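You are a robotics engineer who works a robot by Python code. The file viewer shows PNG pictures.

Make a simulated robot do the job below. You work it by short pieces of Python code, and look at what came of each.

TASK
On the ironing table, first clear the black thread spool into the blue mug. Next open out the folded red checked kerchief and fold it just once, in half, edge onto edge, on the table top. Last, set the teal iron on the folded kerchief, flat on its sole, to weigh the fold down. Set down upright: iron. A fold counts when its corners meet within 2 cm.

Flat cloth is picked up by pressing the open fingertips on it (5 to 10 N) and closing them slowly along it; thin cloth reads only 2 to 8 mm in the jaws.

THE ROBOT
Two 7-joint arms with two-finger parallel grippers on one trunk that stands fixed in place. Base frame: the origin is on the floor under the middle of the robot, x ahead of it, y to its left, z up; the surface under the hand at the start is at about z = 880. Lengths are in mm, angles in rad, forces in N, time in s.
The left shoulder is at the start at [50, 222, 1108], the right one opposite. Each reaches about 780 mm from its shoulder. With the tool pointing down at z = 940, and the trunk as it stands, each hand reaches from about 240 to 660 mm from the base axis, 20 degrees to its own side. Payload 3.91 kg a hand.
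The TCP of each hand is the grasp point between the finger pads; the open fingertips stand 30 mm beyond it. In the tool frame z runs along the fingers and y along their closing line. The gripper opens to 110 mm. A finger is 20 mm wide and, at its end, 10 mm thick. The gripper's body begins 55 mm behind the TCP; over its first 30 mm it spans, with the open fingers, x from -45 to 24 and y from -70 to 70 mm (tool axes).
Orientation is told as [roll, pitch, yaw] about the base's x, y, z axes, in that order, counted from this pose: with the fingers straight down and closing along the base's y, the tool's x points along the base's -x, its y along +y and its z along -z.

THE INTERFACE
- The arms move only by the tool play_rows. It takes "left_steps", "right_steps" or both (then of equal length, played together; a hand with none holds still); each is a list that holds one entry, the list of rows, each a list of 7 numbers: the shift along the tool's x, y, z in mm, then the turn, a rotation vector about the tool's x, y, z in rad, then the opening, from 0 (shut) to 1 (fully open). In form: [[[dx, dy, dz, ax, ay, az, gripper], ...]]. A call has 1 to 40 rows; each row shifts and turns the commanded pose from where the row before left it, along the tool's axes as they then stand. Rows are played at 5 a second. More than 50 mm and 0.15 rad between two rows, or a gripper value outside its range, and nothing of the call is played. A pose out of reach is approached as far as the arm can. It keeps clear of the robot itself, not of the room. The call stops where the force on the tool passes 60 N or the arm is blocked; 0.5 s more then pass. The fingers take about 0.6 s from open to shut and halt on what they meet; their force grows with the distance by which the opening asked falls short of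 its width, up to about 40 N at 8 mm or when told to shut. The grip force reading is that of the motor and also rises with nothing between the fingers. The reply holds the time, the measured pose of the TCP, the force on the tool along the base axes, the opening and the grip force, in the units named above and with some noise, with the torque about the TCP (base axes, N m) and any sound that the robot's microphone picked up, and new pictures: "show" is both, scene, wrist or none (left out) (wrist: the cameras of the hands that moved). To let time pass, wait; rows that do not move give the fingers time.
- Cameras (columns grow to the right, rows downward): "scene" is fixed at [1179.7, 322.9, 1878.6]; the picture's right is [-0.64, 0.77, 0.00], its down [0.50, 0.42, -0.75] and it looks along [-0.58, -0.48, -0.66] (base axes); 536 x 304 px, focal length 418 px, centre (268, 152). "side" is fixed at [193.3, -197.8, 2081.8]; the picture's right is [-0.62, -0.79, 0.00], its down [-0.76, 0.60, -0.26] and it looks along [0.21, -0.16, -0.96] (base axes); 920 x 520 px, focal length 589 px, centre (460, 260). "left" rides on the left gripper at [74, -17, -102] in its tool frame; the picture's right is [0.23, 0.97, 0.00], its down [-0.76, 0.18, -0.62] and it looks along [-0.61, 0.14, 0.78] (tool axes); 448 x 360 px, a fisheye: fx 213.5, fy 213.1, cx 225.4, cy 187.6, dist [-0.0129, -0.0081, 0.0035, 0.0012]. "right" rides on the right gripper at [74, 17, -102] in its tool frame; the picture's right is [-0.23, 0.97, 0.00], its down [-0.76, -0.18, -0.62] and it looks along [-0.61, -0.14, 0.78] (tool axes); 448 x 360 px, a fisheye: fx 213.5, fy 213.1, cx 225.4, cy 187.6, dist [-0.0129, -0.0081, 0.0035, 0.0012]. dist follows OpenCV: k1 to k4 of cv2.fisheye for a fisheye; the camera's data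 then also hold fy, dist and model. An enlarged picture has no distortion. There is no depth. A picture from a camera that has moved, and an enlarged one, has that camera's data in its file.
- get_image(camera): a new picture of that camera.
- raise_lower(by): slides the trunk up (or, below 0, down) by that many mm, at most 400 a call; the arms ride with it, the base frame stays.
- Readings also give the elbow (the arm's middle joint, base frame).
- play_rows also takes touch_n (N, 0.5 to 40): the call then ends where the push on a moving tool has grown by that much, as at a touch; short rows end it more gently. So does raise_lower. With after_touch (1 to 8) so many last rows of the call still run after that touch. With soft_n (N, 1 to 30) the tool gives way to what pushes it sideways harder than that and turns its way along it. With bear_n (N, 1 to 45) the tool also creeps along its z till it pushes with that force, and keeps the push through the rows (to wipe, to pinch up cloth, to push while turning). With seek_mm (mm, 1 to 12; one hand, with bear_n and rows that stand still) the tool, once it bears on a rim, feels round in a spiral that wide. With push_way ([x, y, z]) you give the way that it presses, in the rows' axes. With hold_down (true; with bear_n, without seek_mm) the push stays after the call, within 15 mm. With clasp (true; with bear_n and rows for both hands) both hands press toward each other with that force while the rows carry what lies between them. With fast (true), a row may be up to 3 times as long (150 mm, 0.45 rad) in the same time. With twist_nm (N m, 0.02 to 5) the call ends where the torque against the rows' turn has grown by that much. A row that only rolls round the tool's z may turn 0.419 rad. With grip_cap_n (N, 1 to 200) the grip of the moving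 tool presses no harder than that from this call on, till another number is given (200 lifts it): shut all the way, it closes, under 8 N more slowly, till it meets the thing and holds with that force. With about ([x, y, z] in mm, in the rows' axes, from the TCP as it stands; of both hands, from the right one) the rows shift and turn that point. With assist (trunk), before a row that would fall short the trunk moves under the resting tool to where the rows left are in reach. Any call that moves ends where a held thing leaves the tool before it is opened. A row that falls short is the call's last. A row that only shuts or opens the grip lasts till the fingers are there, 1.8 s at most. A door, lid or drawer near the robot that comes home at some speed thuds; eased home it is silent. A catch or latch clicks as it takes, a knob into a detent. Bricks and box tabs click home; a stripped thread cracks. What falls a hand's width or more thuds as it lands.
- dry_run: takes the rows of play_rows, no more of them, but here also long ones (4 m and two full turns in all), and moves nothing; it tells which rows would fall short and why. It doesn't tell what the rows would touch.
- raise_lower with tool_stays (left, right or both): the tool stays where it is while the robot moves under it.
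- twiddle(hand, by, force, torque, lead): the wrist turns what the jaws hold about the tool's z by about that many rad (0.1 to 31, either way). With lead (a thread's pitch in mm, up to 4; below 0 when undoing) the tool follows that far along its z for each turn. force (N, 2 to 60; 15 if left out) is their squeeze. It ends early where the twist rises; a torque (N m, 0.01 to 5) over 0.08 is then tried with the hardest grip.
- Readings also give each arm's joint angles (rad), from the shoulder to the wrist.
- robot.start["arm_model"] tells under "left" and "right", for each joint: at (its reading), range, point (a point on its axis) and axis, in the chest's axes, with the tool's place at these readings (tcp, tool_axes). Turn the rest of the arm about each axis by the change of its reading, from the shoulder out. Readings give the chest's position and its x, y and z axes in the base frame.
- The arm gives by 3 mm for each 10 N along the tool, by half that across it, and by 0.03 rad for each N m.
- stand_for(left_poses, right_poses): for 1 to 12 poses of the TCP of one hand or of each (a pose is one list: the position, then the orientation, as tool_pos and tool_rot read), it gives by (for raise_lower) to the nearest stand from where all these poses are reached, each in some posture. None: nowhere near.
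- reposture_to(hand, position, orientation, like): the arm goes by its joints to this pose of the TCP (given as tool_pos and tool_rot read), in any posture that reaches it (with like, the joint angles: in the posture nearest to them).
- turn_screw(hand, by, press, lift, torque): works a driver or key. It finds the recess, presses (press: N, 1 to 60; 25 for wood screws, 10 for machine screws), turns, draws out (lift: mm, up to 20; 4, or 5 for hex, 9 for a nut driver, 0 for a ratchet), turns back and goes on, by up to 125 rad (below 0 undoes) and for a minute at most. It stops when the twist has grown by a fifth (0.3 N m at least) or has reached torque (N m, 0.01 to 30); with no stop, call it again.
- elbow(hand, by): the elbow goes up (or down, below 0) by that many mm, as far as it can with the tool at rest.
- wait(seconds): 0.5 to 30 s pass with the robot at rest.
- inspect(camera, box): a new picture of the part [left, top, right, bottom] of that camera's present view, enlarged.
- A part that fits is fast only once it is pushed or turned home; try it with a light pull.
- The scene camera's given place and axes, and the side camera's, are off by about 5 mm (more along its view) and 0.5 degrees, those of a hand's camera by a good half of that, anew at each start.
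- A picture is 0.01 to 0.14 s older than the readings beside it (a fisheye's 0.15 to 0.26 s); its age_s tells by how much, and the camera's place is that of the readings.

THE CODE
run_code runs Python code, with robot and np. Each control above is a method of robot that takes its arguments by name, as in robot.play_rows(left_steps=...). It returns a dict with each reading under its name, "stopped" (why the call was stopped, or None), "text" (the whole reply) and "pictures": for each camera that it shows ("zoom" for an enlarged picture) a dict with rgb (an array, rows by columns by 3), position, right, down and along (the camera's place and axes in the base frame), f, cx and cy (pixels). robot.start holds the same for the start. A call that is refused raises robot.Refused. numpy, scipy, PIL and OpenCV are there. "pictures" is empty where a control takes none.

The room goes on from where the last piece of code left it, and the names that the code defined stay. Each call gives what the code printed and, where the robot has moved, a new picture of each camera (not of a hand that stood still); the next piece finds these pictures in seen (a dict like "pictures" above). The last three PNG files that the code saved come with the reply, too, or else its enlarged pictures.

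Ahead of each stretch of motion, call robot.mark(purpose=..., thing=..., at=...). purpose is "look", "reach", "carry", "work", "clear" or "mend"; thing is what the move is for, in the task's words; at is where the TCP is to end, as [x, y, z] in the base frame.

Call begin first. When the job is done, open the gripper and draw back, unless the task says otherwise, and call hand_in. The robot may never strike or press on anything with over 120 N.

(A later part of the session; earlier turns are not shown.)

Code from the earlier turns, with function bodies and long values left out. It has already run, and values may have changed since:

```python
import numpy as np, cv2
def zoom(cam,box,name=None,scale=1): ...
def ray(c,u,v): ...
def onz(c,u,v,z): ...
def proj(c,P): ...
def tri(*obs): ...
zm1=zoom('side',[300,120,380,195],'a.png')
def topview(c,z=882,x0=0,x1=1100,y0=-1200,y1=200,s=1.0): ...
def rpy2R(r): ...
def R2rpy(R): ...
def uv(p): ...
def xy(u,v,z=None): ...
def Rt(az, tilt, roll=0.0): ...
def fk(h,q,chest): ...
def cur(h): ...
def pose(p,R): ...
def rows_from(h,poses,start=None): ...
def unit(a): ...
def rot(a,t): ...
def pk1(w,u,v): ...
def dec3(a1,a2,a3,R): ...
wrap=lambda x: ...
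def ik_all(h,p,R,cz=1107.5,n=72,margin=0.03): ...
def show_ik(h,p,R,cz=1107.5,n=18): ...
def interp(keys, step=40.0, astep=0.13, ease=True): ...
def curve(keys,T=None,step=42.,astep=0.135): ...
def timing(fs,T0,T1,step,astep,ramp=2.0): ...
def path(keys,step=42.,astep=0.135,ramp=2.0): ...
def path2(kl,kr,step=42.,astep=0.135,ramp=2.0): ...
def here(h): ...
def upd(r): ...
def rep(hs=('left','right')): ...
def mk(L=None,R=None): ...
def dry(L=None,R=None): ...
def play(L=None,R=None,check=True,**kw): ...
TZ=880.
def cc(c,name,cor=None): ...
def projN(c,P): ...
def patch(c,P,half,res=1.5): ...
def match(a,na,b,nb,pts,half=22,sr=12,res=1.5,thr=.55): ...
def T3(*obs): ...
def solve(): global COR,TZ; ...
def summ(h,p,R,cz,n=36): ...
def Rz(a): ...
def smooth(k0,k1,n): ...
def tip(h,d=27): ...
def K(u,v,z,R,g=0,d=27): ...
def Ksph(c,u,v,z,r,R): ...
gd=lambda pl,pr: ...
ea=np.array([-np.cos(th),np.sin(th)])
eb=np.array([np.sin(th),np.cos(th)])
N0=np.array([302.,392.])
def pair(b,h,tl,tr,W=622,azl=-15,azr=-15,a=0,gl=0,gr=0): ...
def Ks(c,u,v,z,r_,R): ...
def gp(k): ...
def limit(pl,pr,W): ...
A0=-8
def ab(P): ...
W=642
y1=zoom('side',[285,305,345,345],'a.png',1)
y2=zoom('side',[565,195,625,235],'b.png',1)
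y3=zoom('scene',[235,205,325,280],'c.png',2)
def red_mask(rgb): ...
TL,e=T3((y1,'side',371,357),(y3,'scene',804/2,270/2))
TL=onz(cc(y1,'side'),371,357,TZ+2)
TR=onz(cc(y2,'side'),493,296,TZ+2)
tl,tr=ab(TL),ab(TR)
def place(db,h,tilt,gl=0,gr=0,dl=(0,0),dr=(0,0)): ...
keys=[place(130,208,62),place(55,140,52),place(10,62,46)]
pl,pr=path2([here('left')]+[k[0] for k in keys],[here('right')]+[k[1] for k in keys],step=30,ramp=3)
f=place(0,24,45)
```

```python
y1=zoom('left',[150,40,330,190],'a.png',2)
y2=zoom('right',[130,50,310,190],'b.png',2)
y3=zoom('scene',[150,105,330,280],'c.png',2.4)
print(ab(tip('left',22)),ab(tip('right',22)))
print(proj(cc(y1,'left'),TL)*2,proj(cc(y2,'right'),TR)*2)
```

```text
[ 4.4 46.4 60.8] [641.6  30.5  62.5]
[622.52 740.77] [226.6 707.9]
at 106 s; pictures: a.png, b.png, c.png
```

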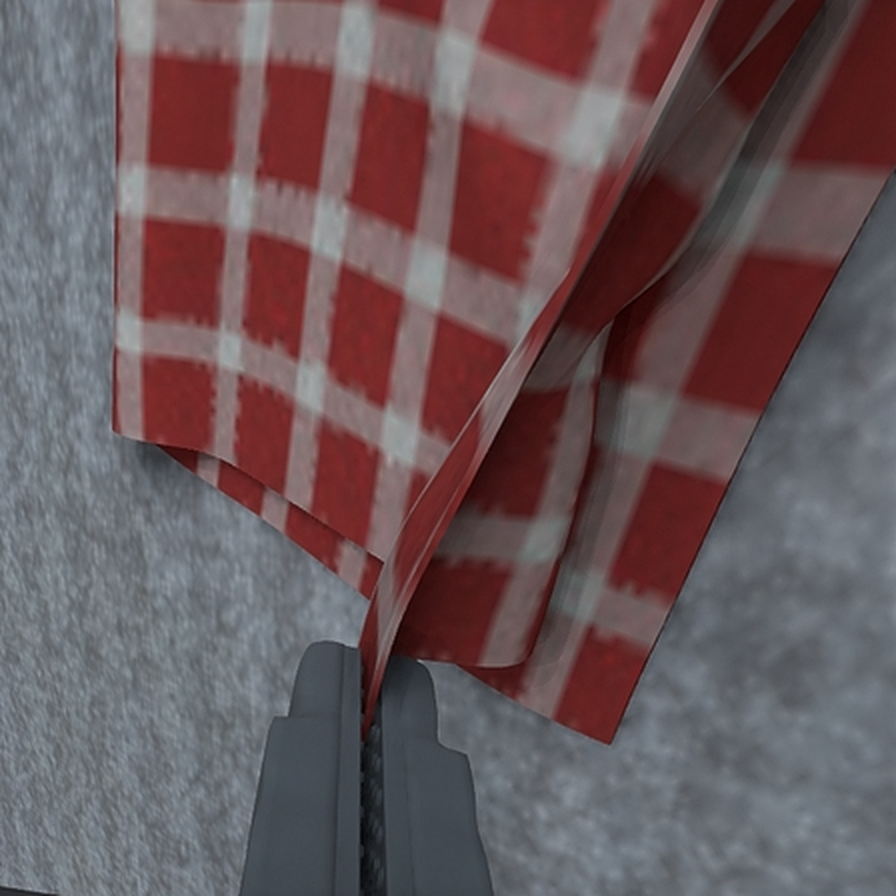

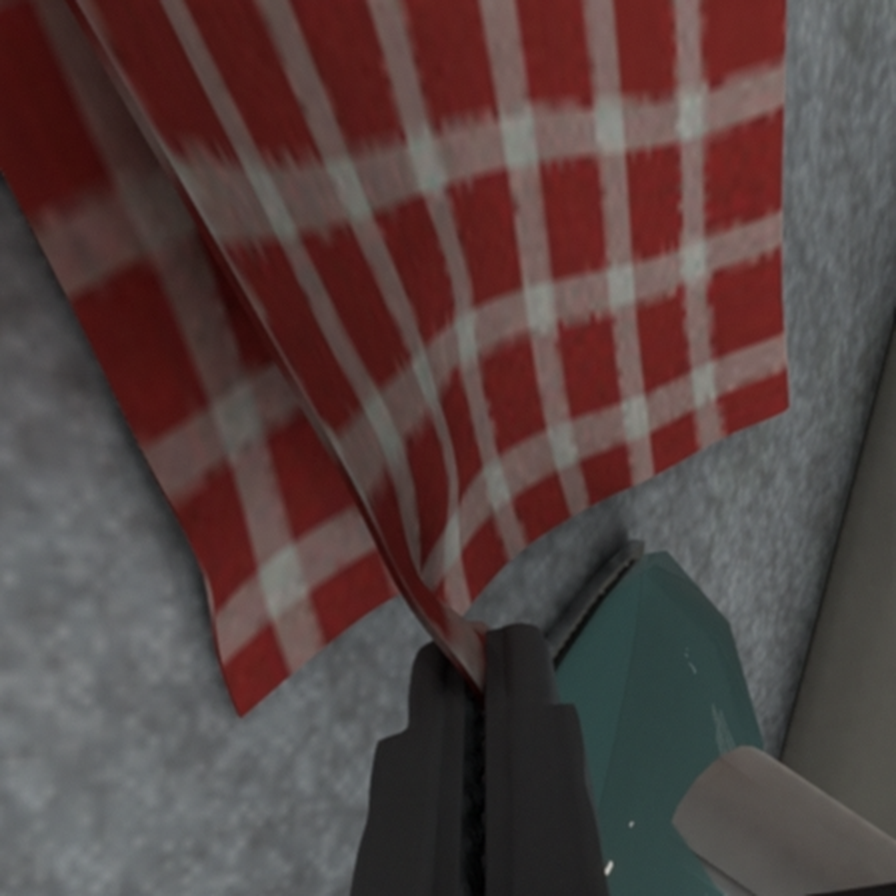

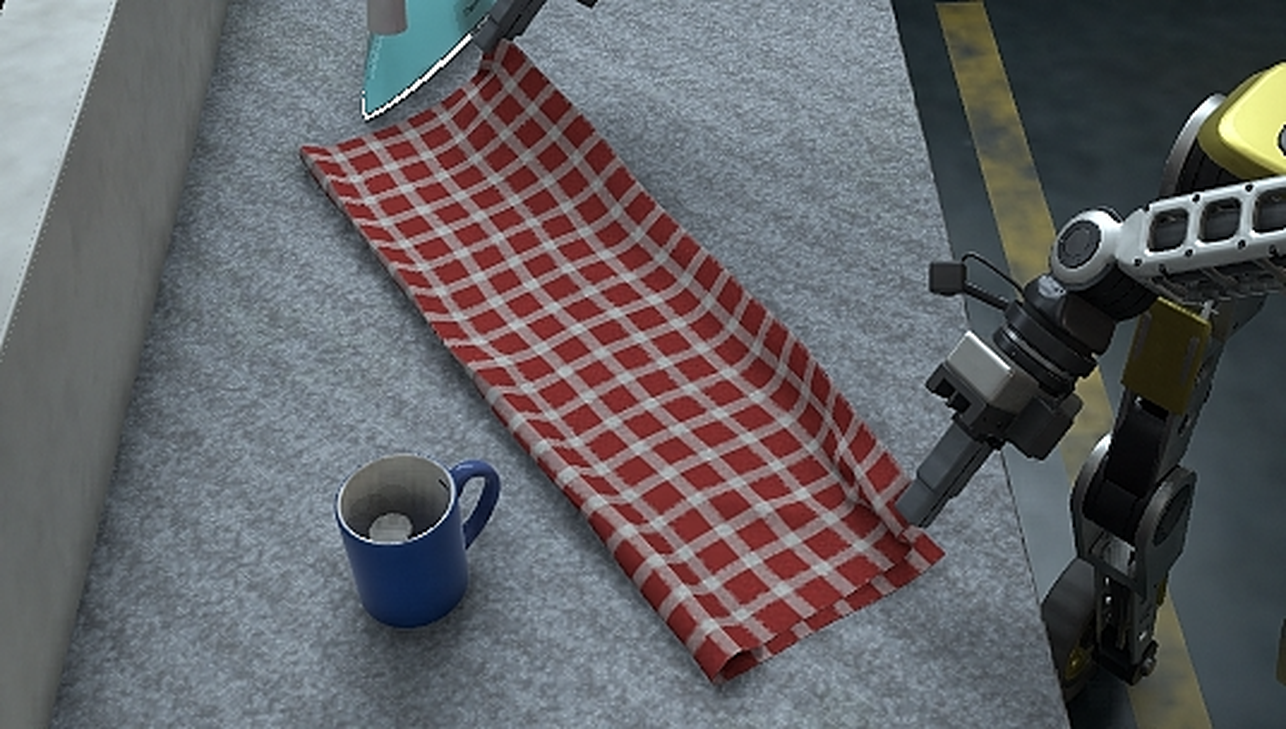

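```python
y4=zoom('side',[270,235,350,340],'a.png',1.4)
y5=zoom('side',[520,125,620,235],'b.png',1.4)
y6=zoom('scene',[240,215,320,275],'c.png',2)
print(ab(T3((y1,'left',113/2,431/2),(y3,'scene',717/2.4,680/2.4))[0]),ab(T3((y2,'right',789/2,408/2),(y3,'scene',302/2.4,148/2.4))[0]))
cs=cc(seen['side'],'side')
for u,v in [(279,247),(340,221),(400,196),(470,167),(520,147),(558,133)]: print(ab(onz(cs,u,v,TZ+10)))
print('handle',ab(onz(cc(zm1,'side'),550,452,950)))
```

```text
[ -2.4 217.7  14.1] [655.3 218.9  19.8]
[  0.6 216.1  10. ]
[138.5 219.7  10. ]
[277.1 222.1  10. ]
[443.1 224.5  10. ]
[563.9 224.8  10. ]
[656.1 222.3  10. ]
handle [193.5 257.7  71.2]
at 106 s; pictures: a.png, b.png, c.png
```

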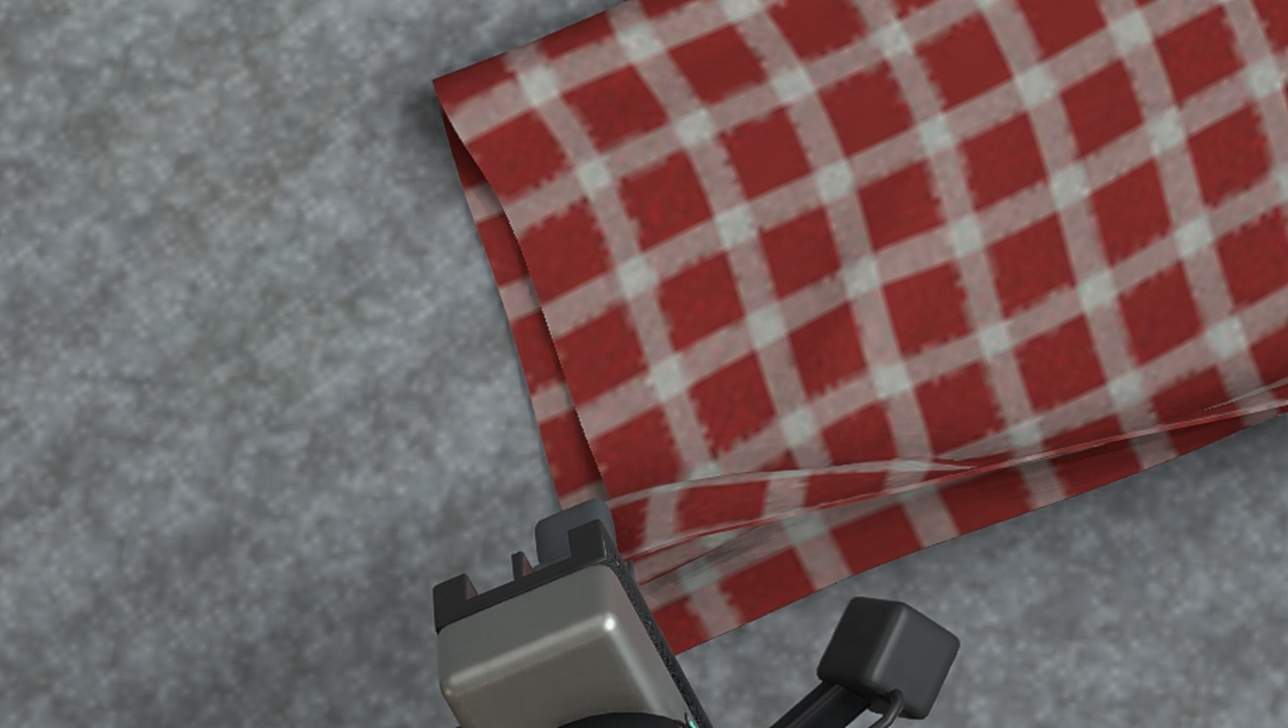

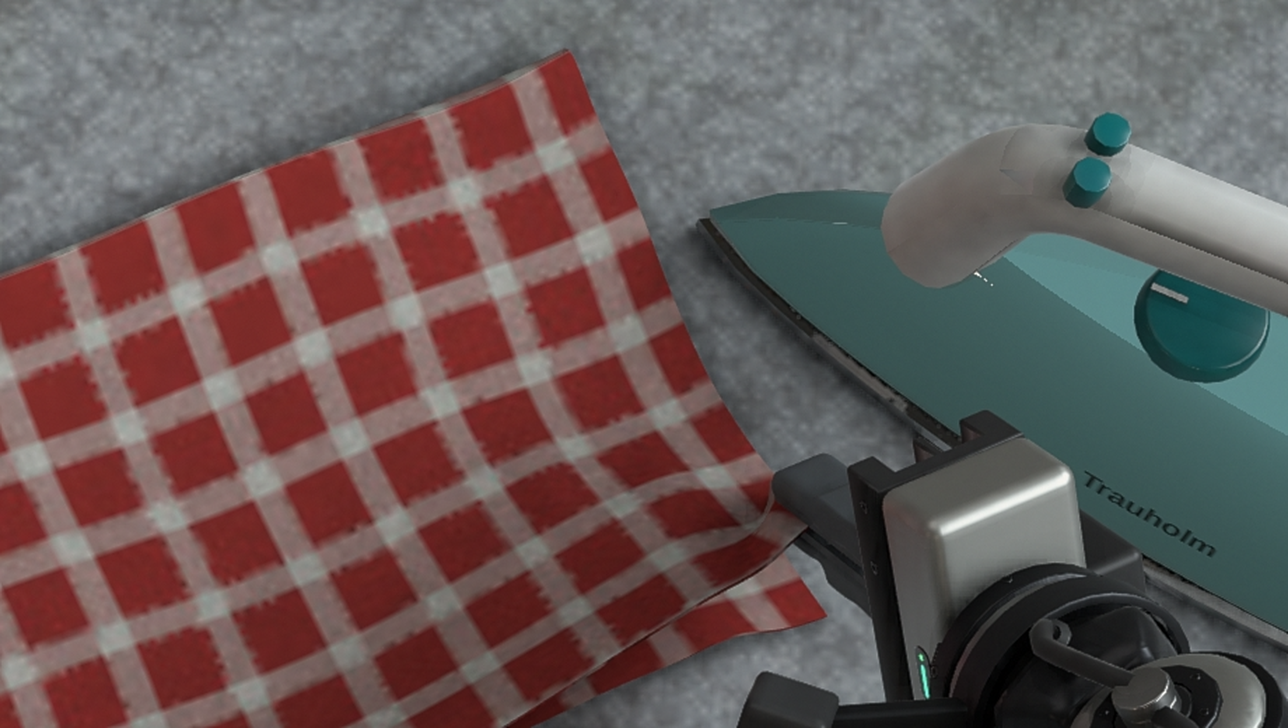

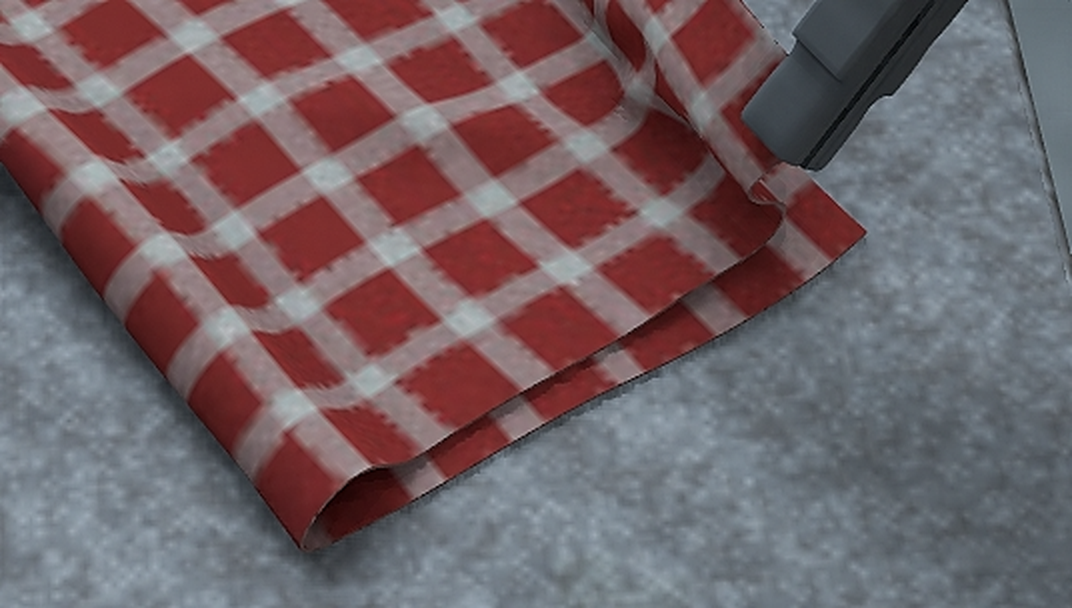

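```python
def P2(bl,br,h,tilt,azl=-15,azr=-15,al=4,ar=644,gl=0,gr=0,hr=None):
    l=N0+ea*al+eb*bl;r_=N0+ea*ar+eb*br;c_=np.cos(np.radians(tilt))
    return K(l[0],l[1],TZ+h,Rt(azl,tilt,270+(azl+15)*c_),gl,22),K(r_[0],r_[1],TZ+(h if hr is None else hr),Rt(azr,tilt,90+(azr+15)*c_),gr,22)
up=[P2(100,88,150,55,al=5,ar=645),P2(180,168,205,68,-20,-20,al=7,ar=647),P2(241,229,209,76,-25,-26,al=8,ar=648)]
dn=[P2(192,180,180,68,-20,-20,al=7,ar=647),P2(122,110,120,55,al=5,ar=645),P2(56,42,56,46,al=4,ar=644)]
pl,pr=path2([here('left')]+[k[0] for k in up],[here('right')]+[k[1] for k in up],step=32,ramp=3)
pl2,pr2=path2([up[-1][0]]+[k[0] for k in dn],[up[-1][1]]+[k[1] for k in dn],step=30,ramp=3)
print(len(pl),len(pl2),dry(pl+pl2+[f[0]],pr+pr2+[f[1]]))
robot.mark(purpose='mend',thing='red checked kerchief: move the crease to the middle',at=[float(x) for x in f[1][0]])
r=play(pl,pr)
if r:
    y6=zoom('scene',[160,190,320,285],'c.png',2)
    y4=zoom('side',[225,140,425,340],'a.png',1.4)
```

```text
11 11 every row is in reach
left pos [ 703.8 -122.8 1093.9] uv [ 411.  584. 1094.] z-axis [ 0.88 -0.41 -0.25] F [0.5, -0.6, -0.1] w 2.0 gf 40.3 elbow [330.2, 121.3, 1251.3] q [1.674, -0.295, -2.473, 0.698, -2.861, 0.347, 0.717]
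right pos [ 526.2 -740.6 1093.4] uv [-152.  896. 1093.] z-axis [ 0.87 -0.42 -0.25] F [0.3, 0.0, 0.8] w 1.8 gf 40.5 elbow [119.2, -506.3, 1194.1] q [0.867, 1.347, -1.004, 0.895, -1.045, 0.073, -2.185]
t 109.8 chest [0.0, 0.4, 1239.3] stopped None
  > left joints allow a turn about the tool's z of: [3.665, -2.618]
  > right joints allow a turn about the tool's z of: [6.283, -1.047]
at 110 s; pictures: scene, right, left, side, c.png, a.png
```

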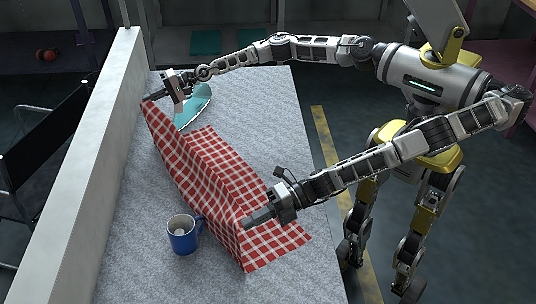

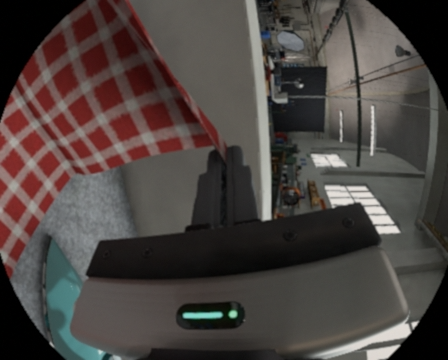

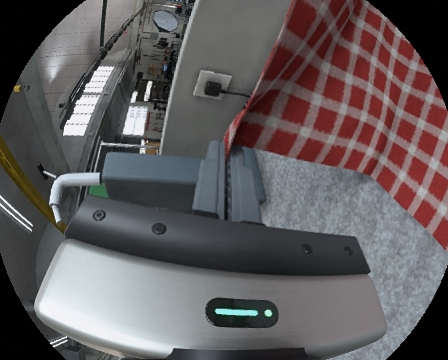

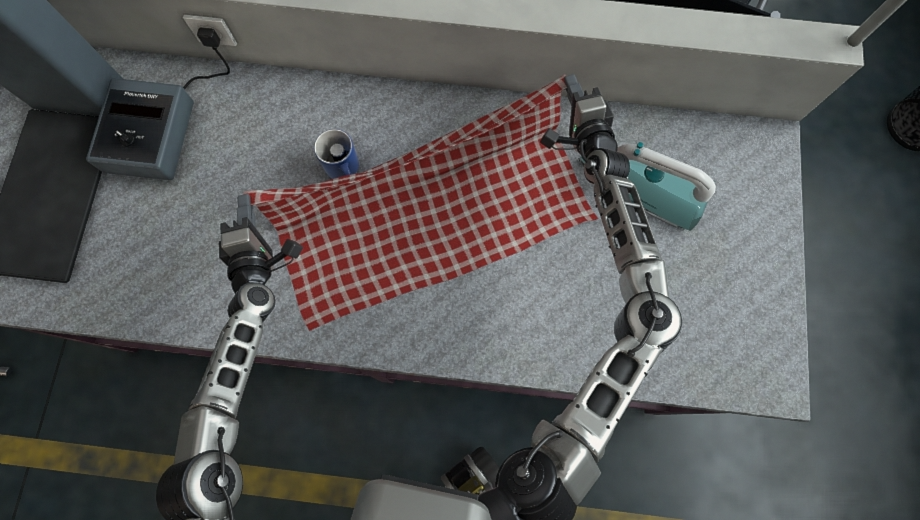

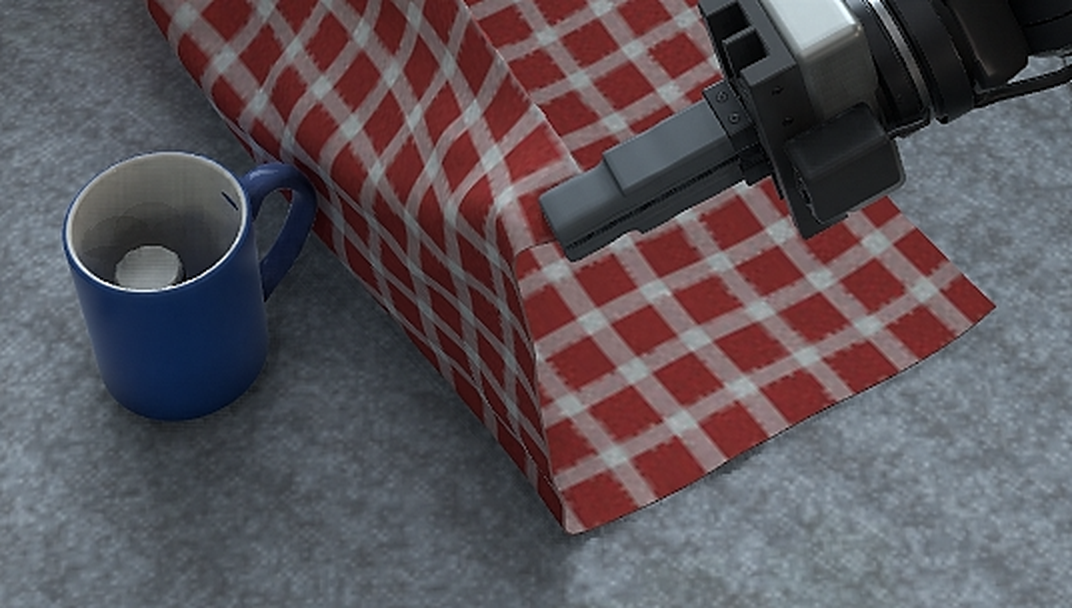

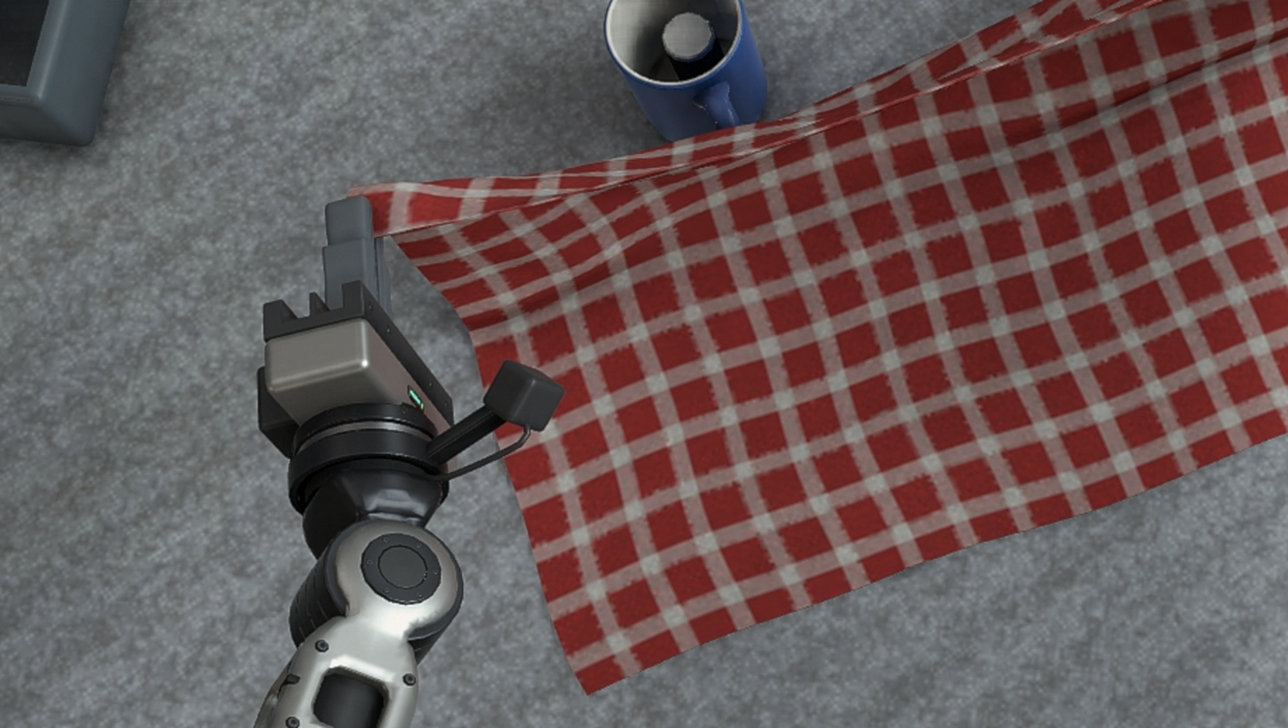

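```python
y2=zoom('side',[565,195,625,235],'b.png',1)
print('TL',ab(T3((y4,'side',588/1.4,695/1.4),(y6,'scene',996/2,307/2))[0]),'bend',ab(T3((y4,'side',470/1.4,333/1.4),(y6,'scene',570/2,532/2))[0]))
m=red_mask(y2['rgb']);ys,xs=np.nonzero(m);i=np.argmax(xs+.35*ys);print(xs[i],ys[i],ab(onz(cc(y2,'side'),xs[i],ys[i],TZ+2)))
print(ab(tip('left',22)),ab(tip('right',22)))
```

```text
TL [-1.6 25.1  0.6] bend [  7.4 251.3   6.7]
504 308 [650.4   8.3   2. ]
[  5.7 242.1 209.7] [648.8 230.4 209.2]
at 110 s; pictures: b.png
```

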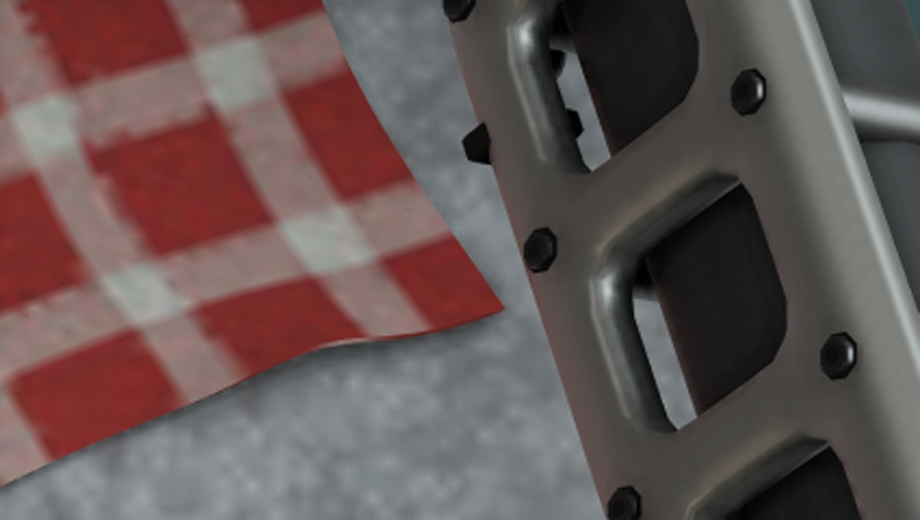

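```python
tl=np.array([-1.6,25.1]);tr=np.array([650.4,8.3])
dn=[P2(192,178,180,68,-20,-20,al=8,ar=647),P2(122,106,120,55,al=8,ar=646),place(12,46,46)]
pl,pr=path2([here('left')]+[k[0] for k in dn],[here('right')]+[k[1] for k in dn],step=30,ramp=3)
f=place(0,24,45);print(dry(pl+[f[0]],pr+[f[1]]))
robot.mark(purpose='work',thing='red checked kerchief: lay edge onto edge',at=[float(x) for x in f[1][0]])
r=play(pl,pr)
if r:
    y1=zoom('left',[150,40,330,190],'a.png',2)
    y2=zoom('right',[130,50,310,190],'b.png',2)
    y3=zoom('scene',[150,105,330,280],'c.png',2.4)
    print(ab(tip('left',22)),ab(tip('right',22)))
```

```text
every row is in reach
left pos [524.6 -82.3 938.4] uv [313. 429. 938.] z-axis [ 0.7  -0.19 -0.69] F [-0.2, -0.4, -1.4] w 2.0 gf 39.9 elbow [345.1, 182.4, 1242.5] q [1.625, -0.08, -2.231, 1.449, -2.459, 0.885, 0.305]
right pos [ 340.5 -688.1  939.2] uv [-246.  727.  939.] z-axis [ 0.7  -0.19 -0.69] F [0.9, 0.1, 0.0] w 1.8 gf 40.5 elbow [26.7, -518.9, 1253.3] q [0.892, 1.73, -1.677, 1.316, 0.042, 0.223, -3.014]
t 113.3 chest [-0.6, -0.8, 1237.0] stopped None
  > left joints allow a turn about the tool's z of: [3.665, -3.316]
  > right joints allow a turn about the tool's z of: [6.283, -0.873]
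[ 9.3 53.5 44.4] [642.1  32.4  45.2]
at 113 s; pictures: scene, right, left, side, a.png, b.png, c.png
```

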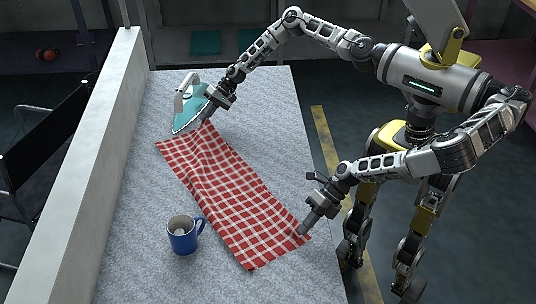

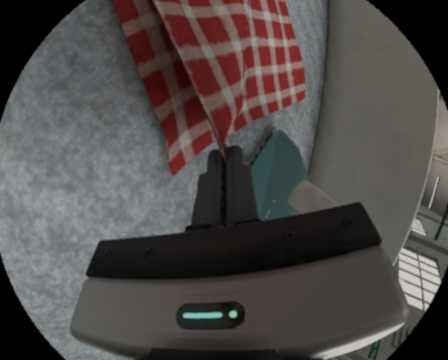

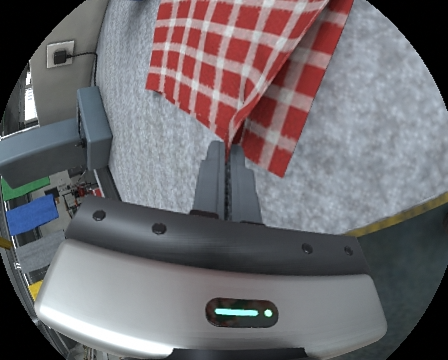

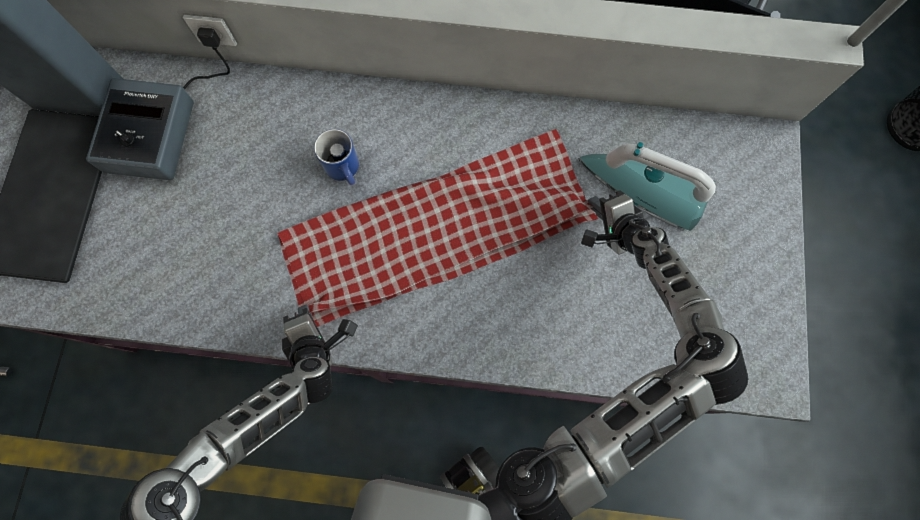

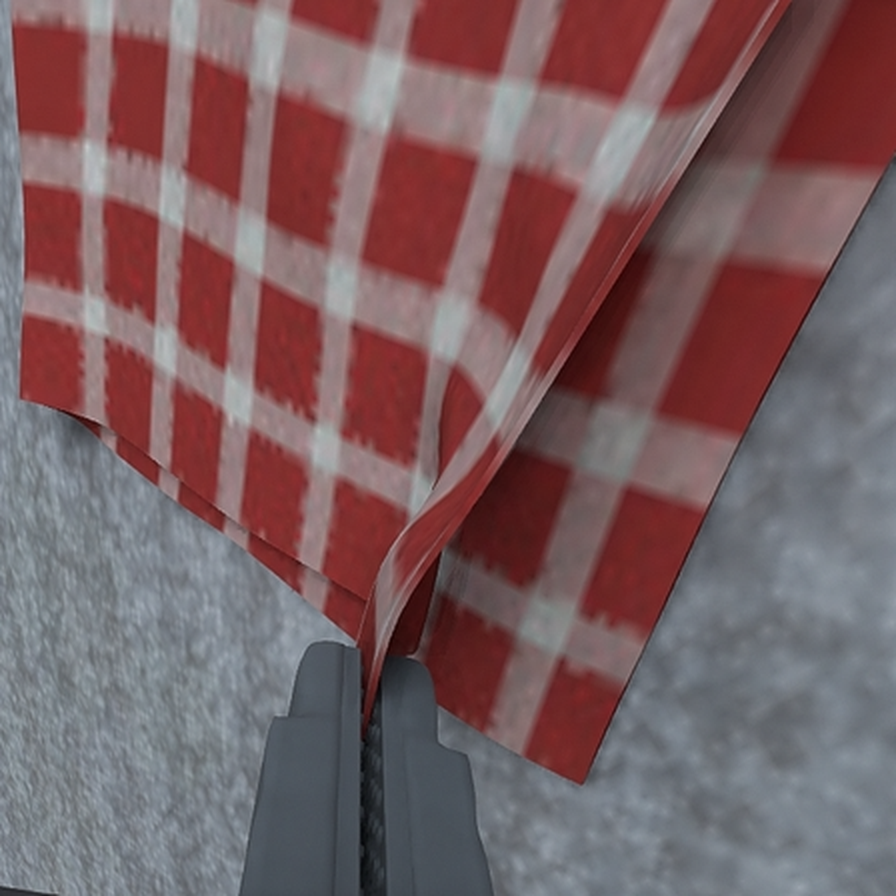

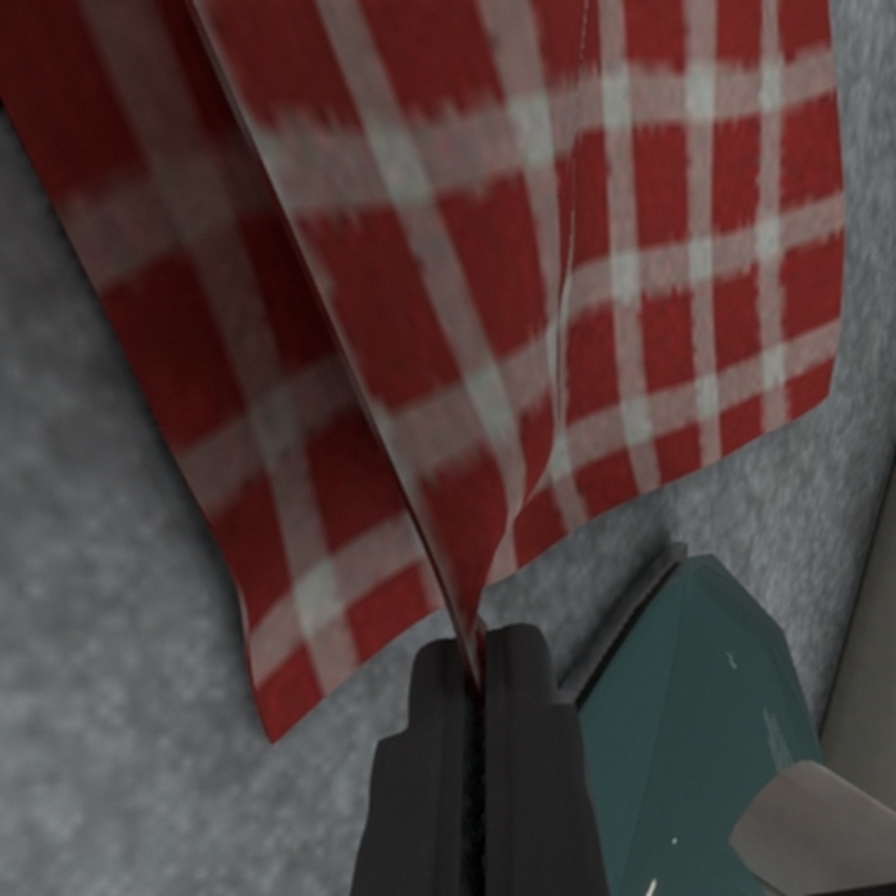

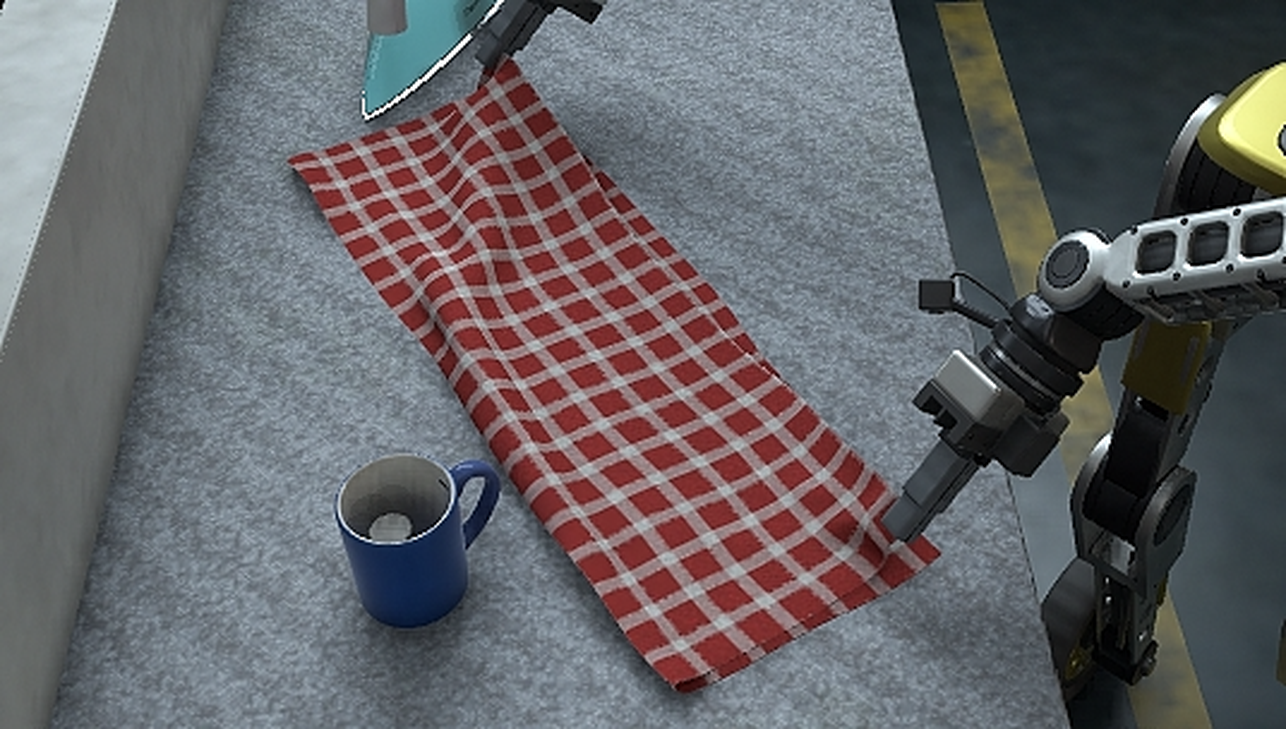

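```python
print('TL',ab(onz(cc(y1,'left'),582/2,785/2,TZ+2)),ab(onz(cc(y3,'scene'),941/2.4,551/2.4,TZ+2)))
print('TR',ab(onz(cc(y2,'right'),274/2,743/2,TZ+2)))
print('crease',ab(T3((y1,'left',20/2,398/2),(y3,'scene',680/2.4,690/2.4))[0]),ab(T3((y2,'right',829/2,395/2),(y3,'scene',289/2.4,160/2.4))[0]))
y4=zoom('side',[265,115,625,335],'a.png',1.5)
y5=zoom('side',[540,175,620,240],'b.png',1)
```

```text
TL [-6.  27.5  2. ] [ 0.3 24.9  2. ]
TR [654.9  10.2   2. ]
crease [  4.5 243.7  19. ] [658.  231.9  10.8]
at 113 s; pictures: a.png, b.png
```

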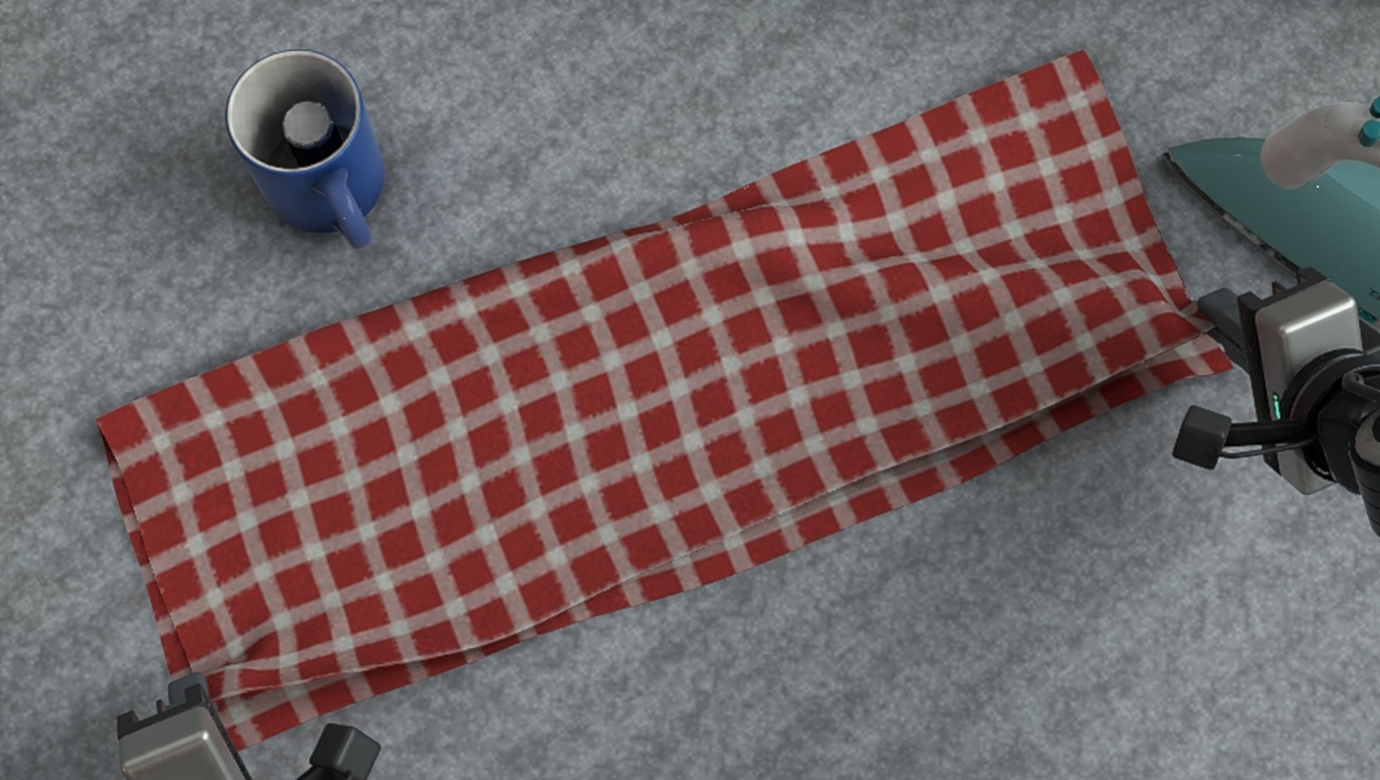

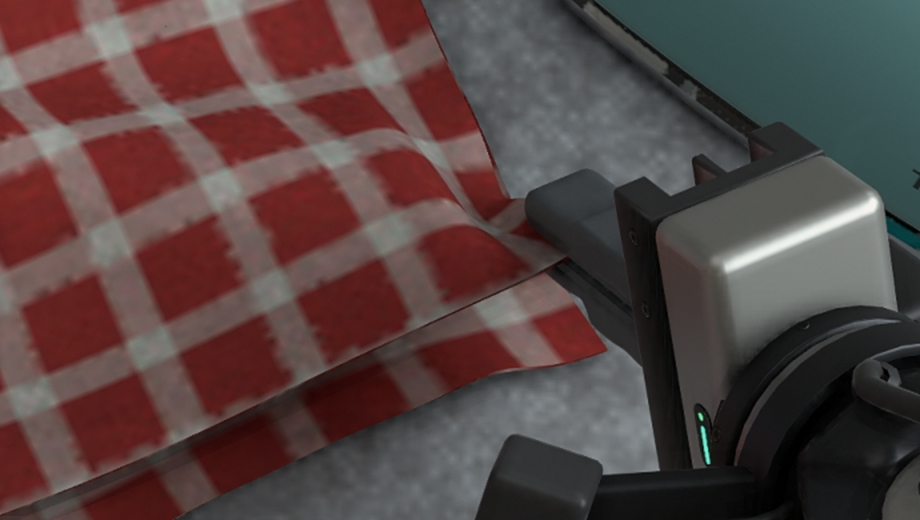

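```python
m=P2(42,21,38,45,al=5,ar=648);f=P2(38,18,23,45,al=5,ar=648)
pl,pr=path2([here('left'),m[0],f[0]],[here('right'),m[1],f[1]],step=9,ramp=2)
r=play(pl,pr)
if r:
    y1=zoom('left',[150,60,330,210],'a.png',2)
    y2=zoom('right',[130,60,310,210],'b.png',2)
    y3=zoom('scene',[150,105,330,280],'c.png',2.4)
    print(ab(tip('left',22)),ab(tip('right',22)))
```

```text
left pos [510.6 -71.8 918.3] uv [310. 412. 918.] z-axis [ 0.68 -0.18 -0.71] F [-1.5, -0.3, 0.3] w 2.0 gf 39.6 elbow [346.8, 184.4, 1230.5] q [1.59, -0.065, -2.243, 1.477, -2.487, 0.902, 0.335]
right pos [ 324.6 -690.6  917.1] uv [-259.  718.  917.] z-axis [ 0.68 -0.18 -0.71] F [0.2, 0.3, -0.2] w 1.8 gf 40.1 elbow [22.0, -516.7, 1238.5] q [1.183, 1.719, -1.986, 1.281, 0.023, 0.241, -3.033]
t 114.9 chest [-0.6, -0.8, 1237.0] stopped None
  > left joints allow a turn about the tool's z of: [3.665, -3.316]
  > right joints allow a turn about the tool's z of: [6.283, -0.698]
[ 2.7 36.8 23.8] [648.6  17.3  22.7]
at 115 s; pictures: scene, right, left, side, a.png, b.png, c.png
```

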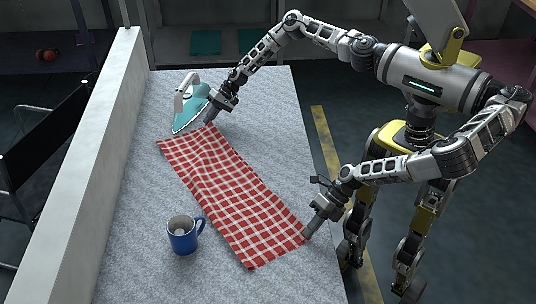

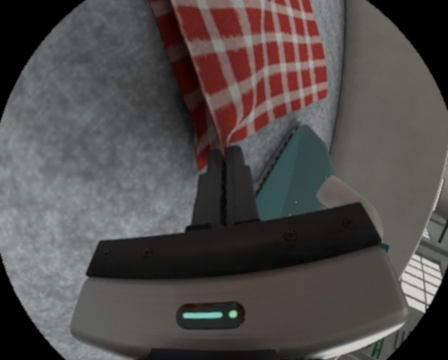

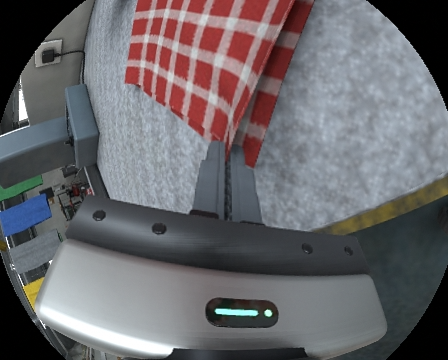

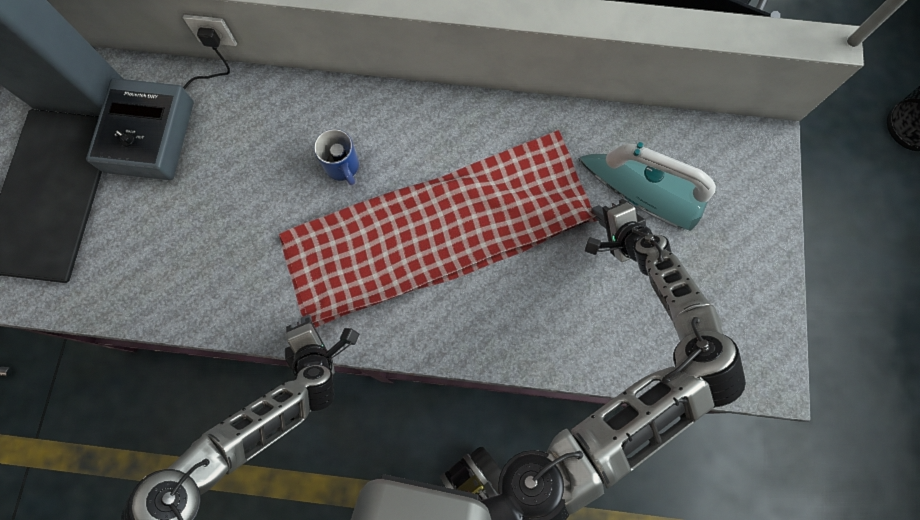

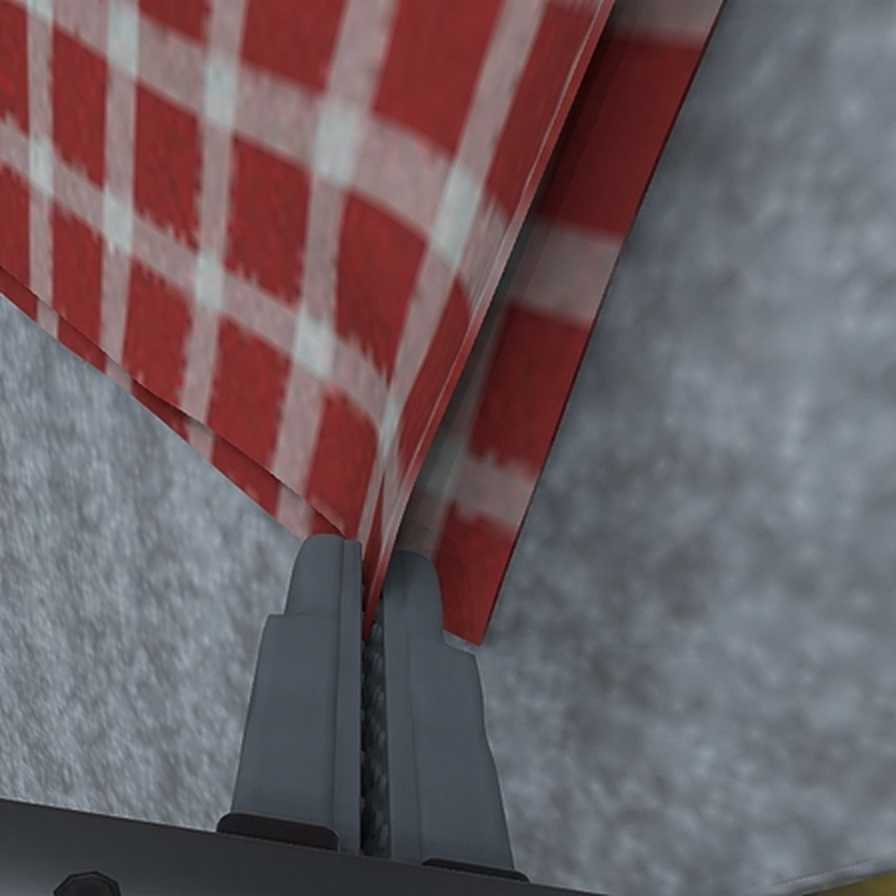

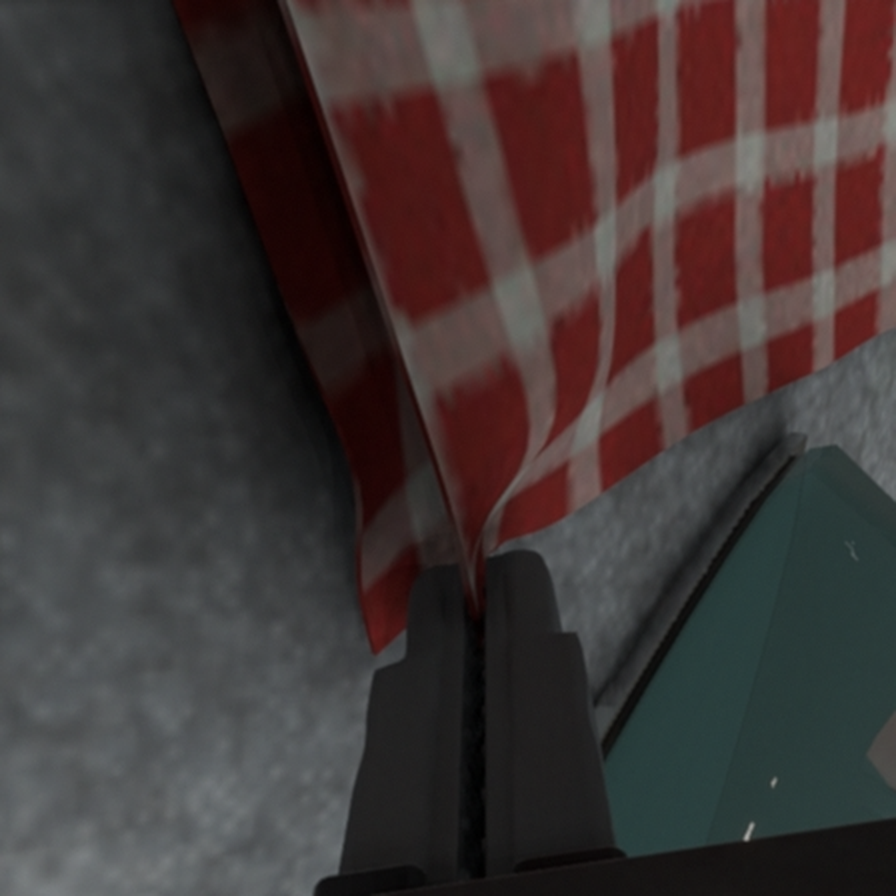

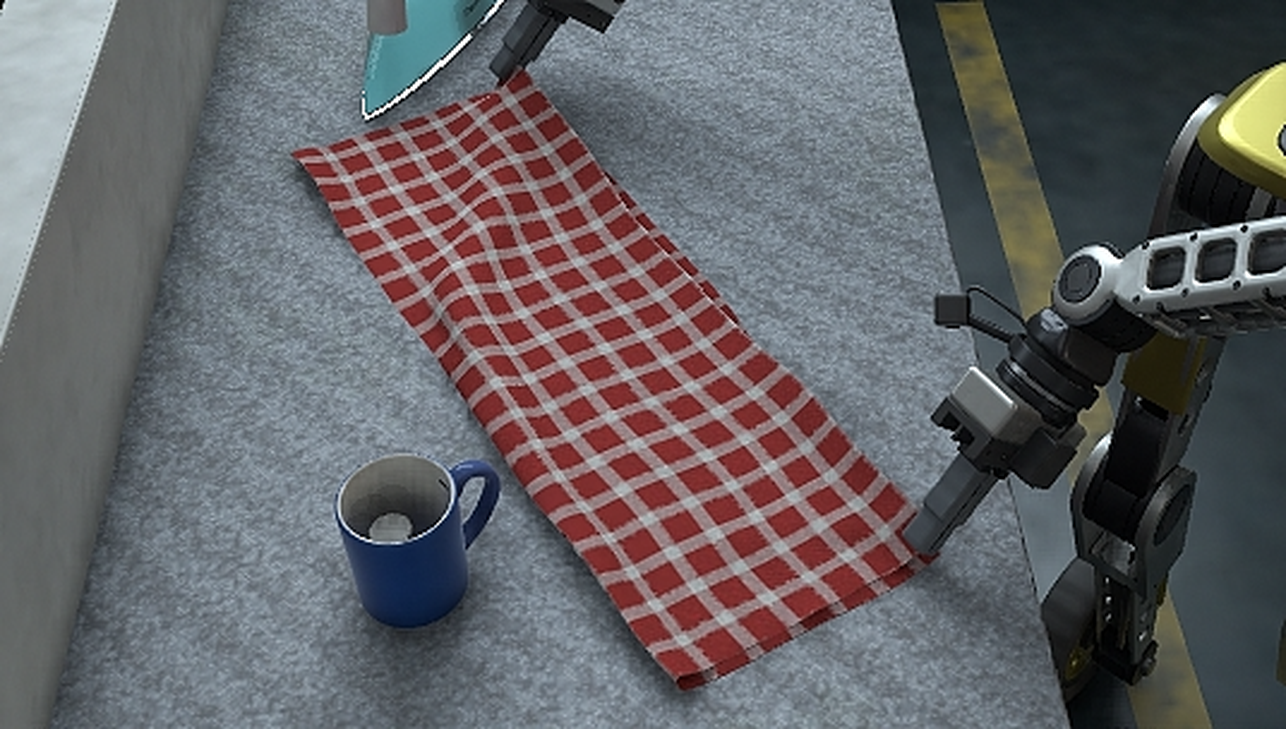

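```python
c=cc(y1,'left')
print('L top',[ab(onz(c,u/2,v/2,TZ+5)) for u,v in [(345,533),(280,482),(200,425),(100,345)]])
print('L bot',[ab(onz(c,u/2,v/2,TZ+2)) for u,v in [(484,646),(305,540),(190,445),(95,360)]])
c=cc(y2,'right')
print('R top',[ab(onz(c,u/2,v/2,TZ+5)) for u,v in [(520,538),(600,492),(690,435),(830,362)]])
print('R bot',[ab(onz(c,u/2,v/2,TZ+2)) for u,v in [(374,655)]])
y4=zoom('side',[265,115,625,335],'a.png',1.5)
y5=zoom('side',[545,170,625,235],'b.png',1)
y6=zoom('side',[275,280,345,335],'c.png',1)
```

```text
L top [array([-0. , 64.4,  5. ]), array([ 1.4, 85.6,  5. ]), array([  2.2, 114.3,   5. ]), array([  5.3, 156.4,   5. ])]
L bot [array([-5.4, 26.5,  2. ]), array([-9.1, 77.6,  2. ]), array([ -5.8, 120.8,   2. ]), array([ -0.9, 163.1,   2. ])]
R top [array([651.8,  47.4,   5. ]), array([653.8,  73.2,   5. ]), array([655.2, 107.3,   5. ]), array([662.3, 174.1,   5. ])]
R bot [array([656.7,   7.7,   2. ])]
at 115 s; pictures: a.png, b.png, c.png
```

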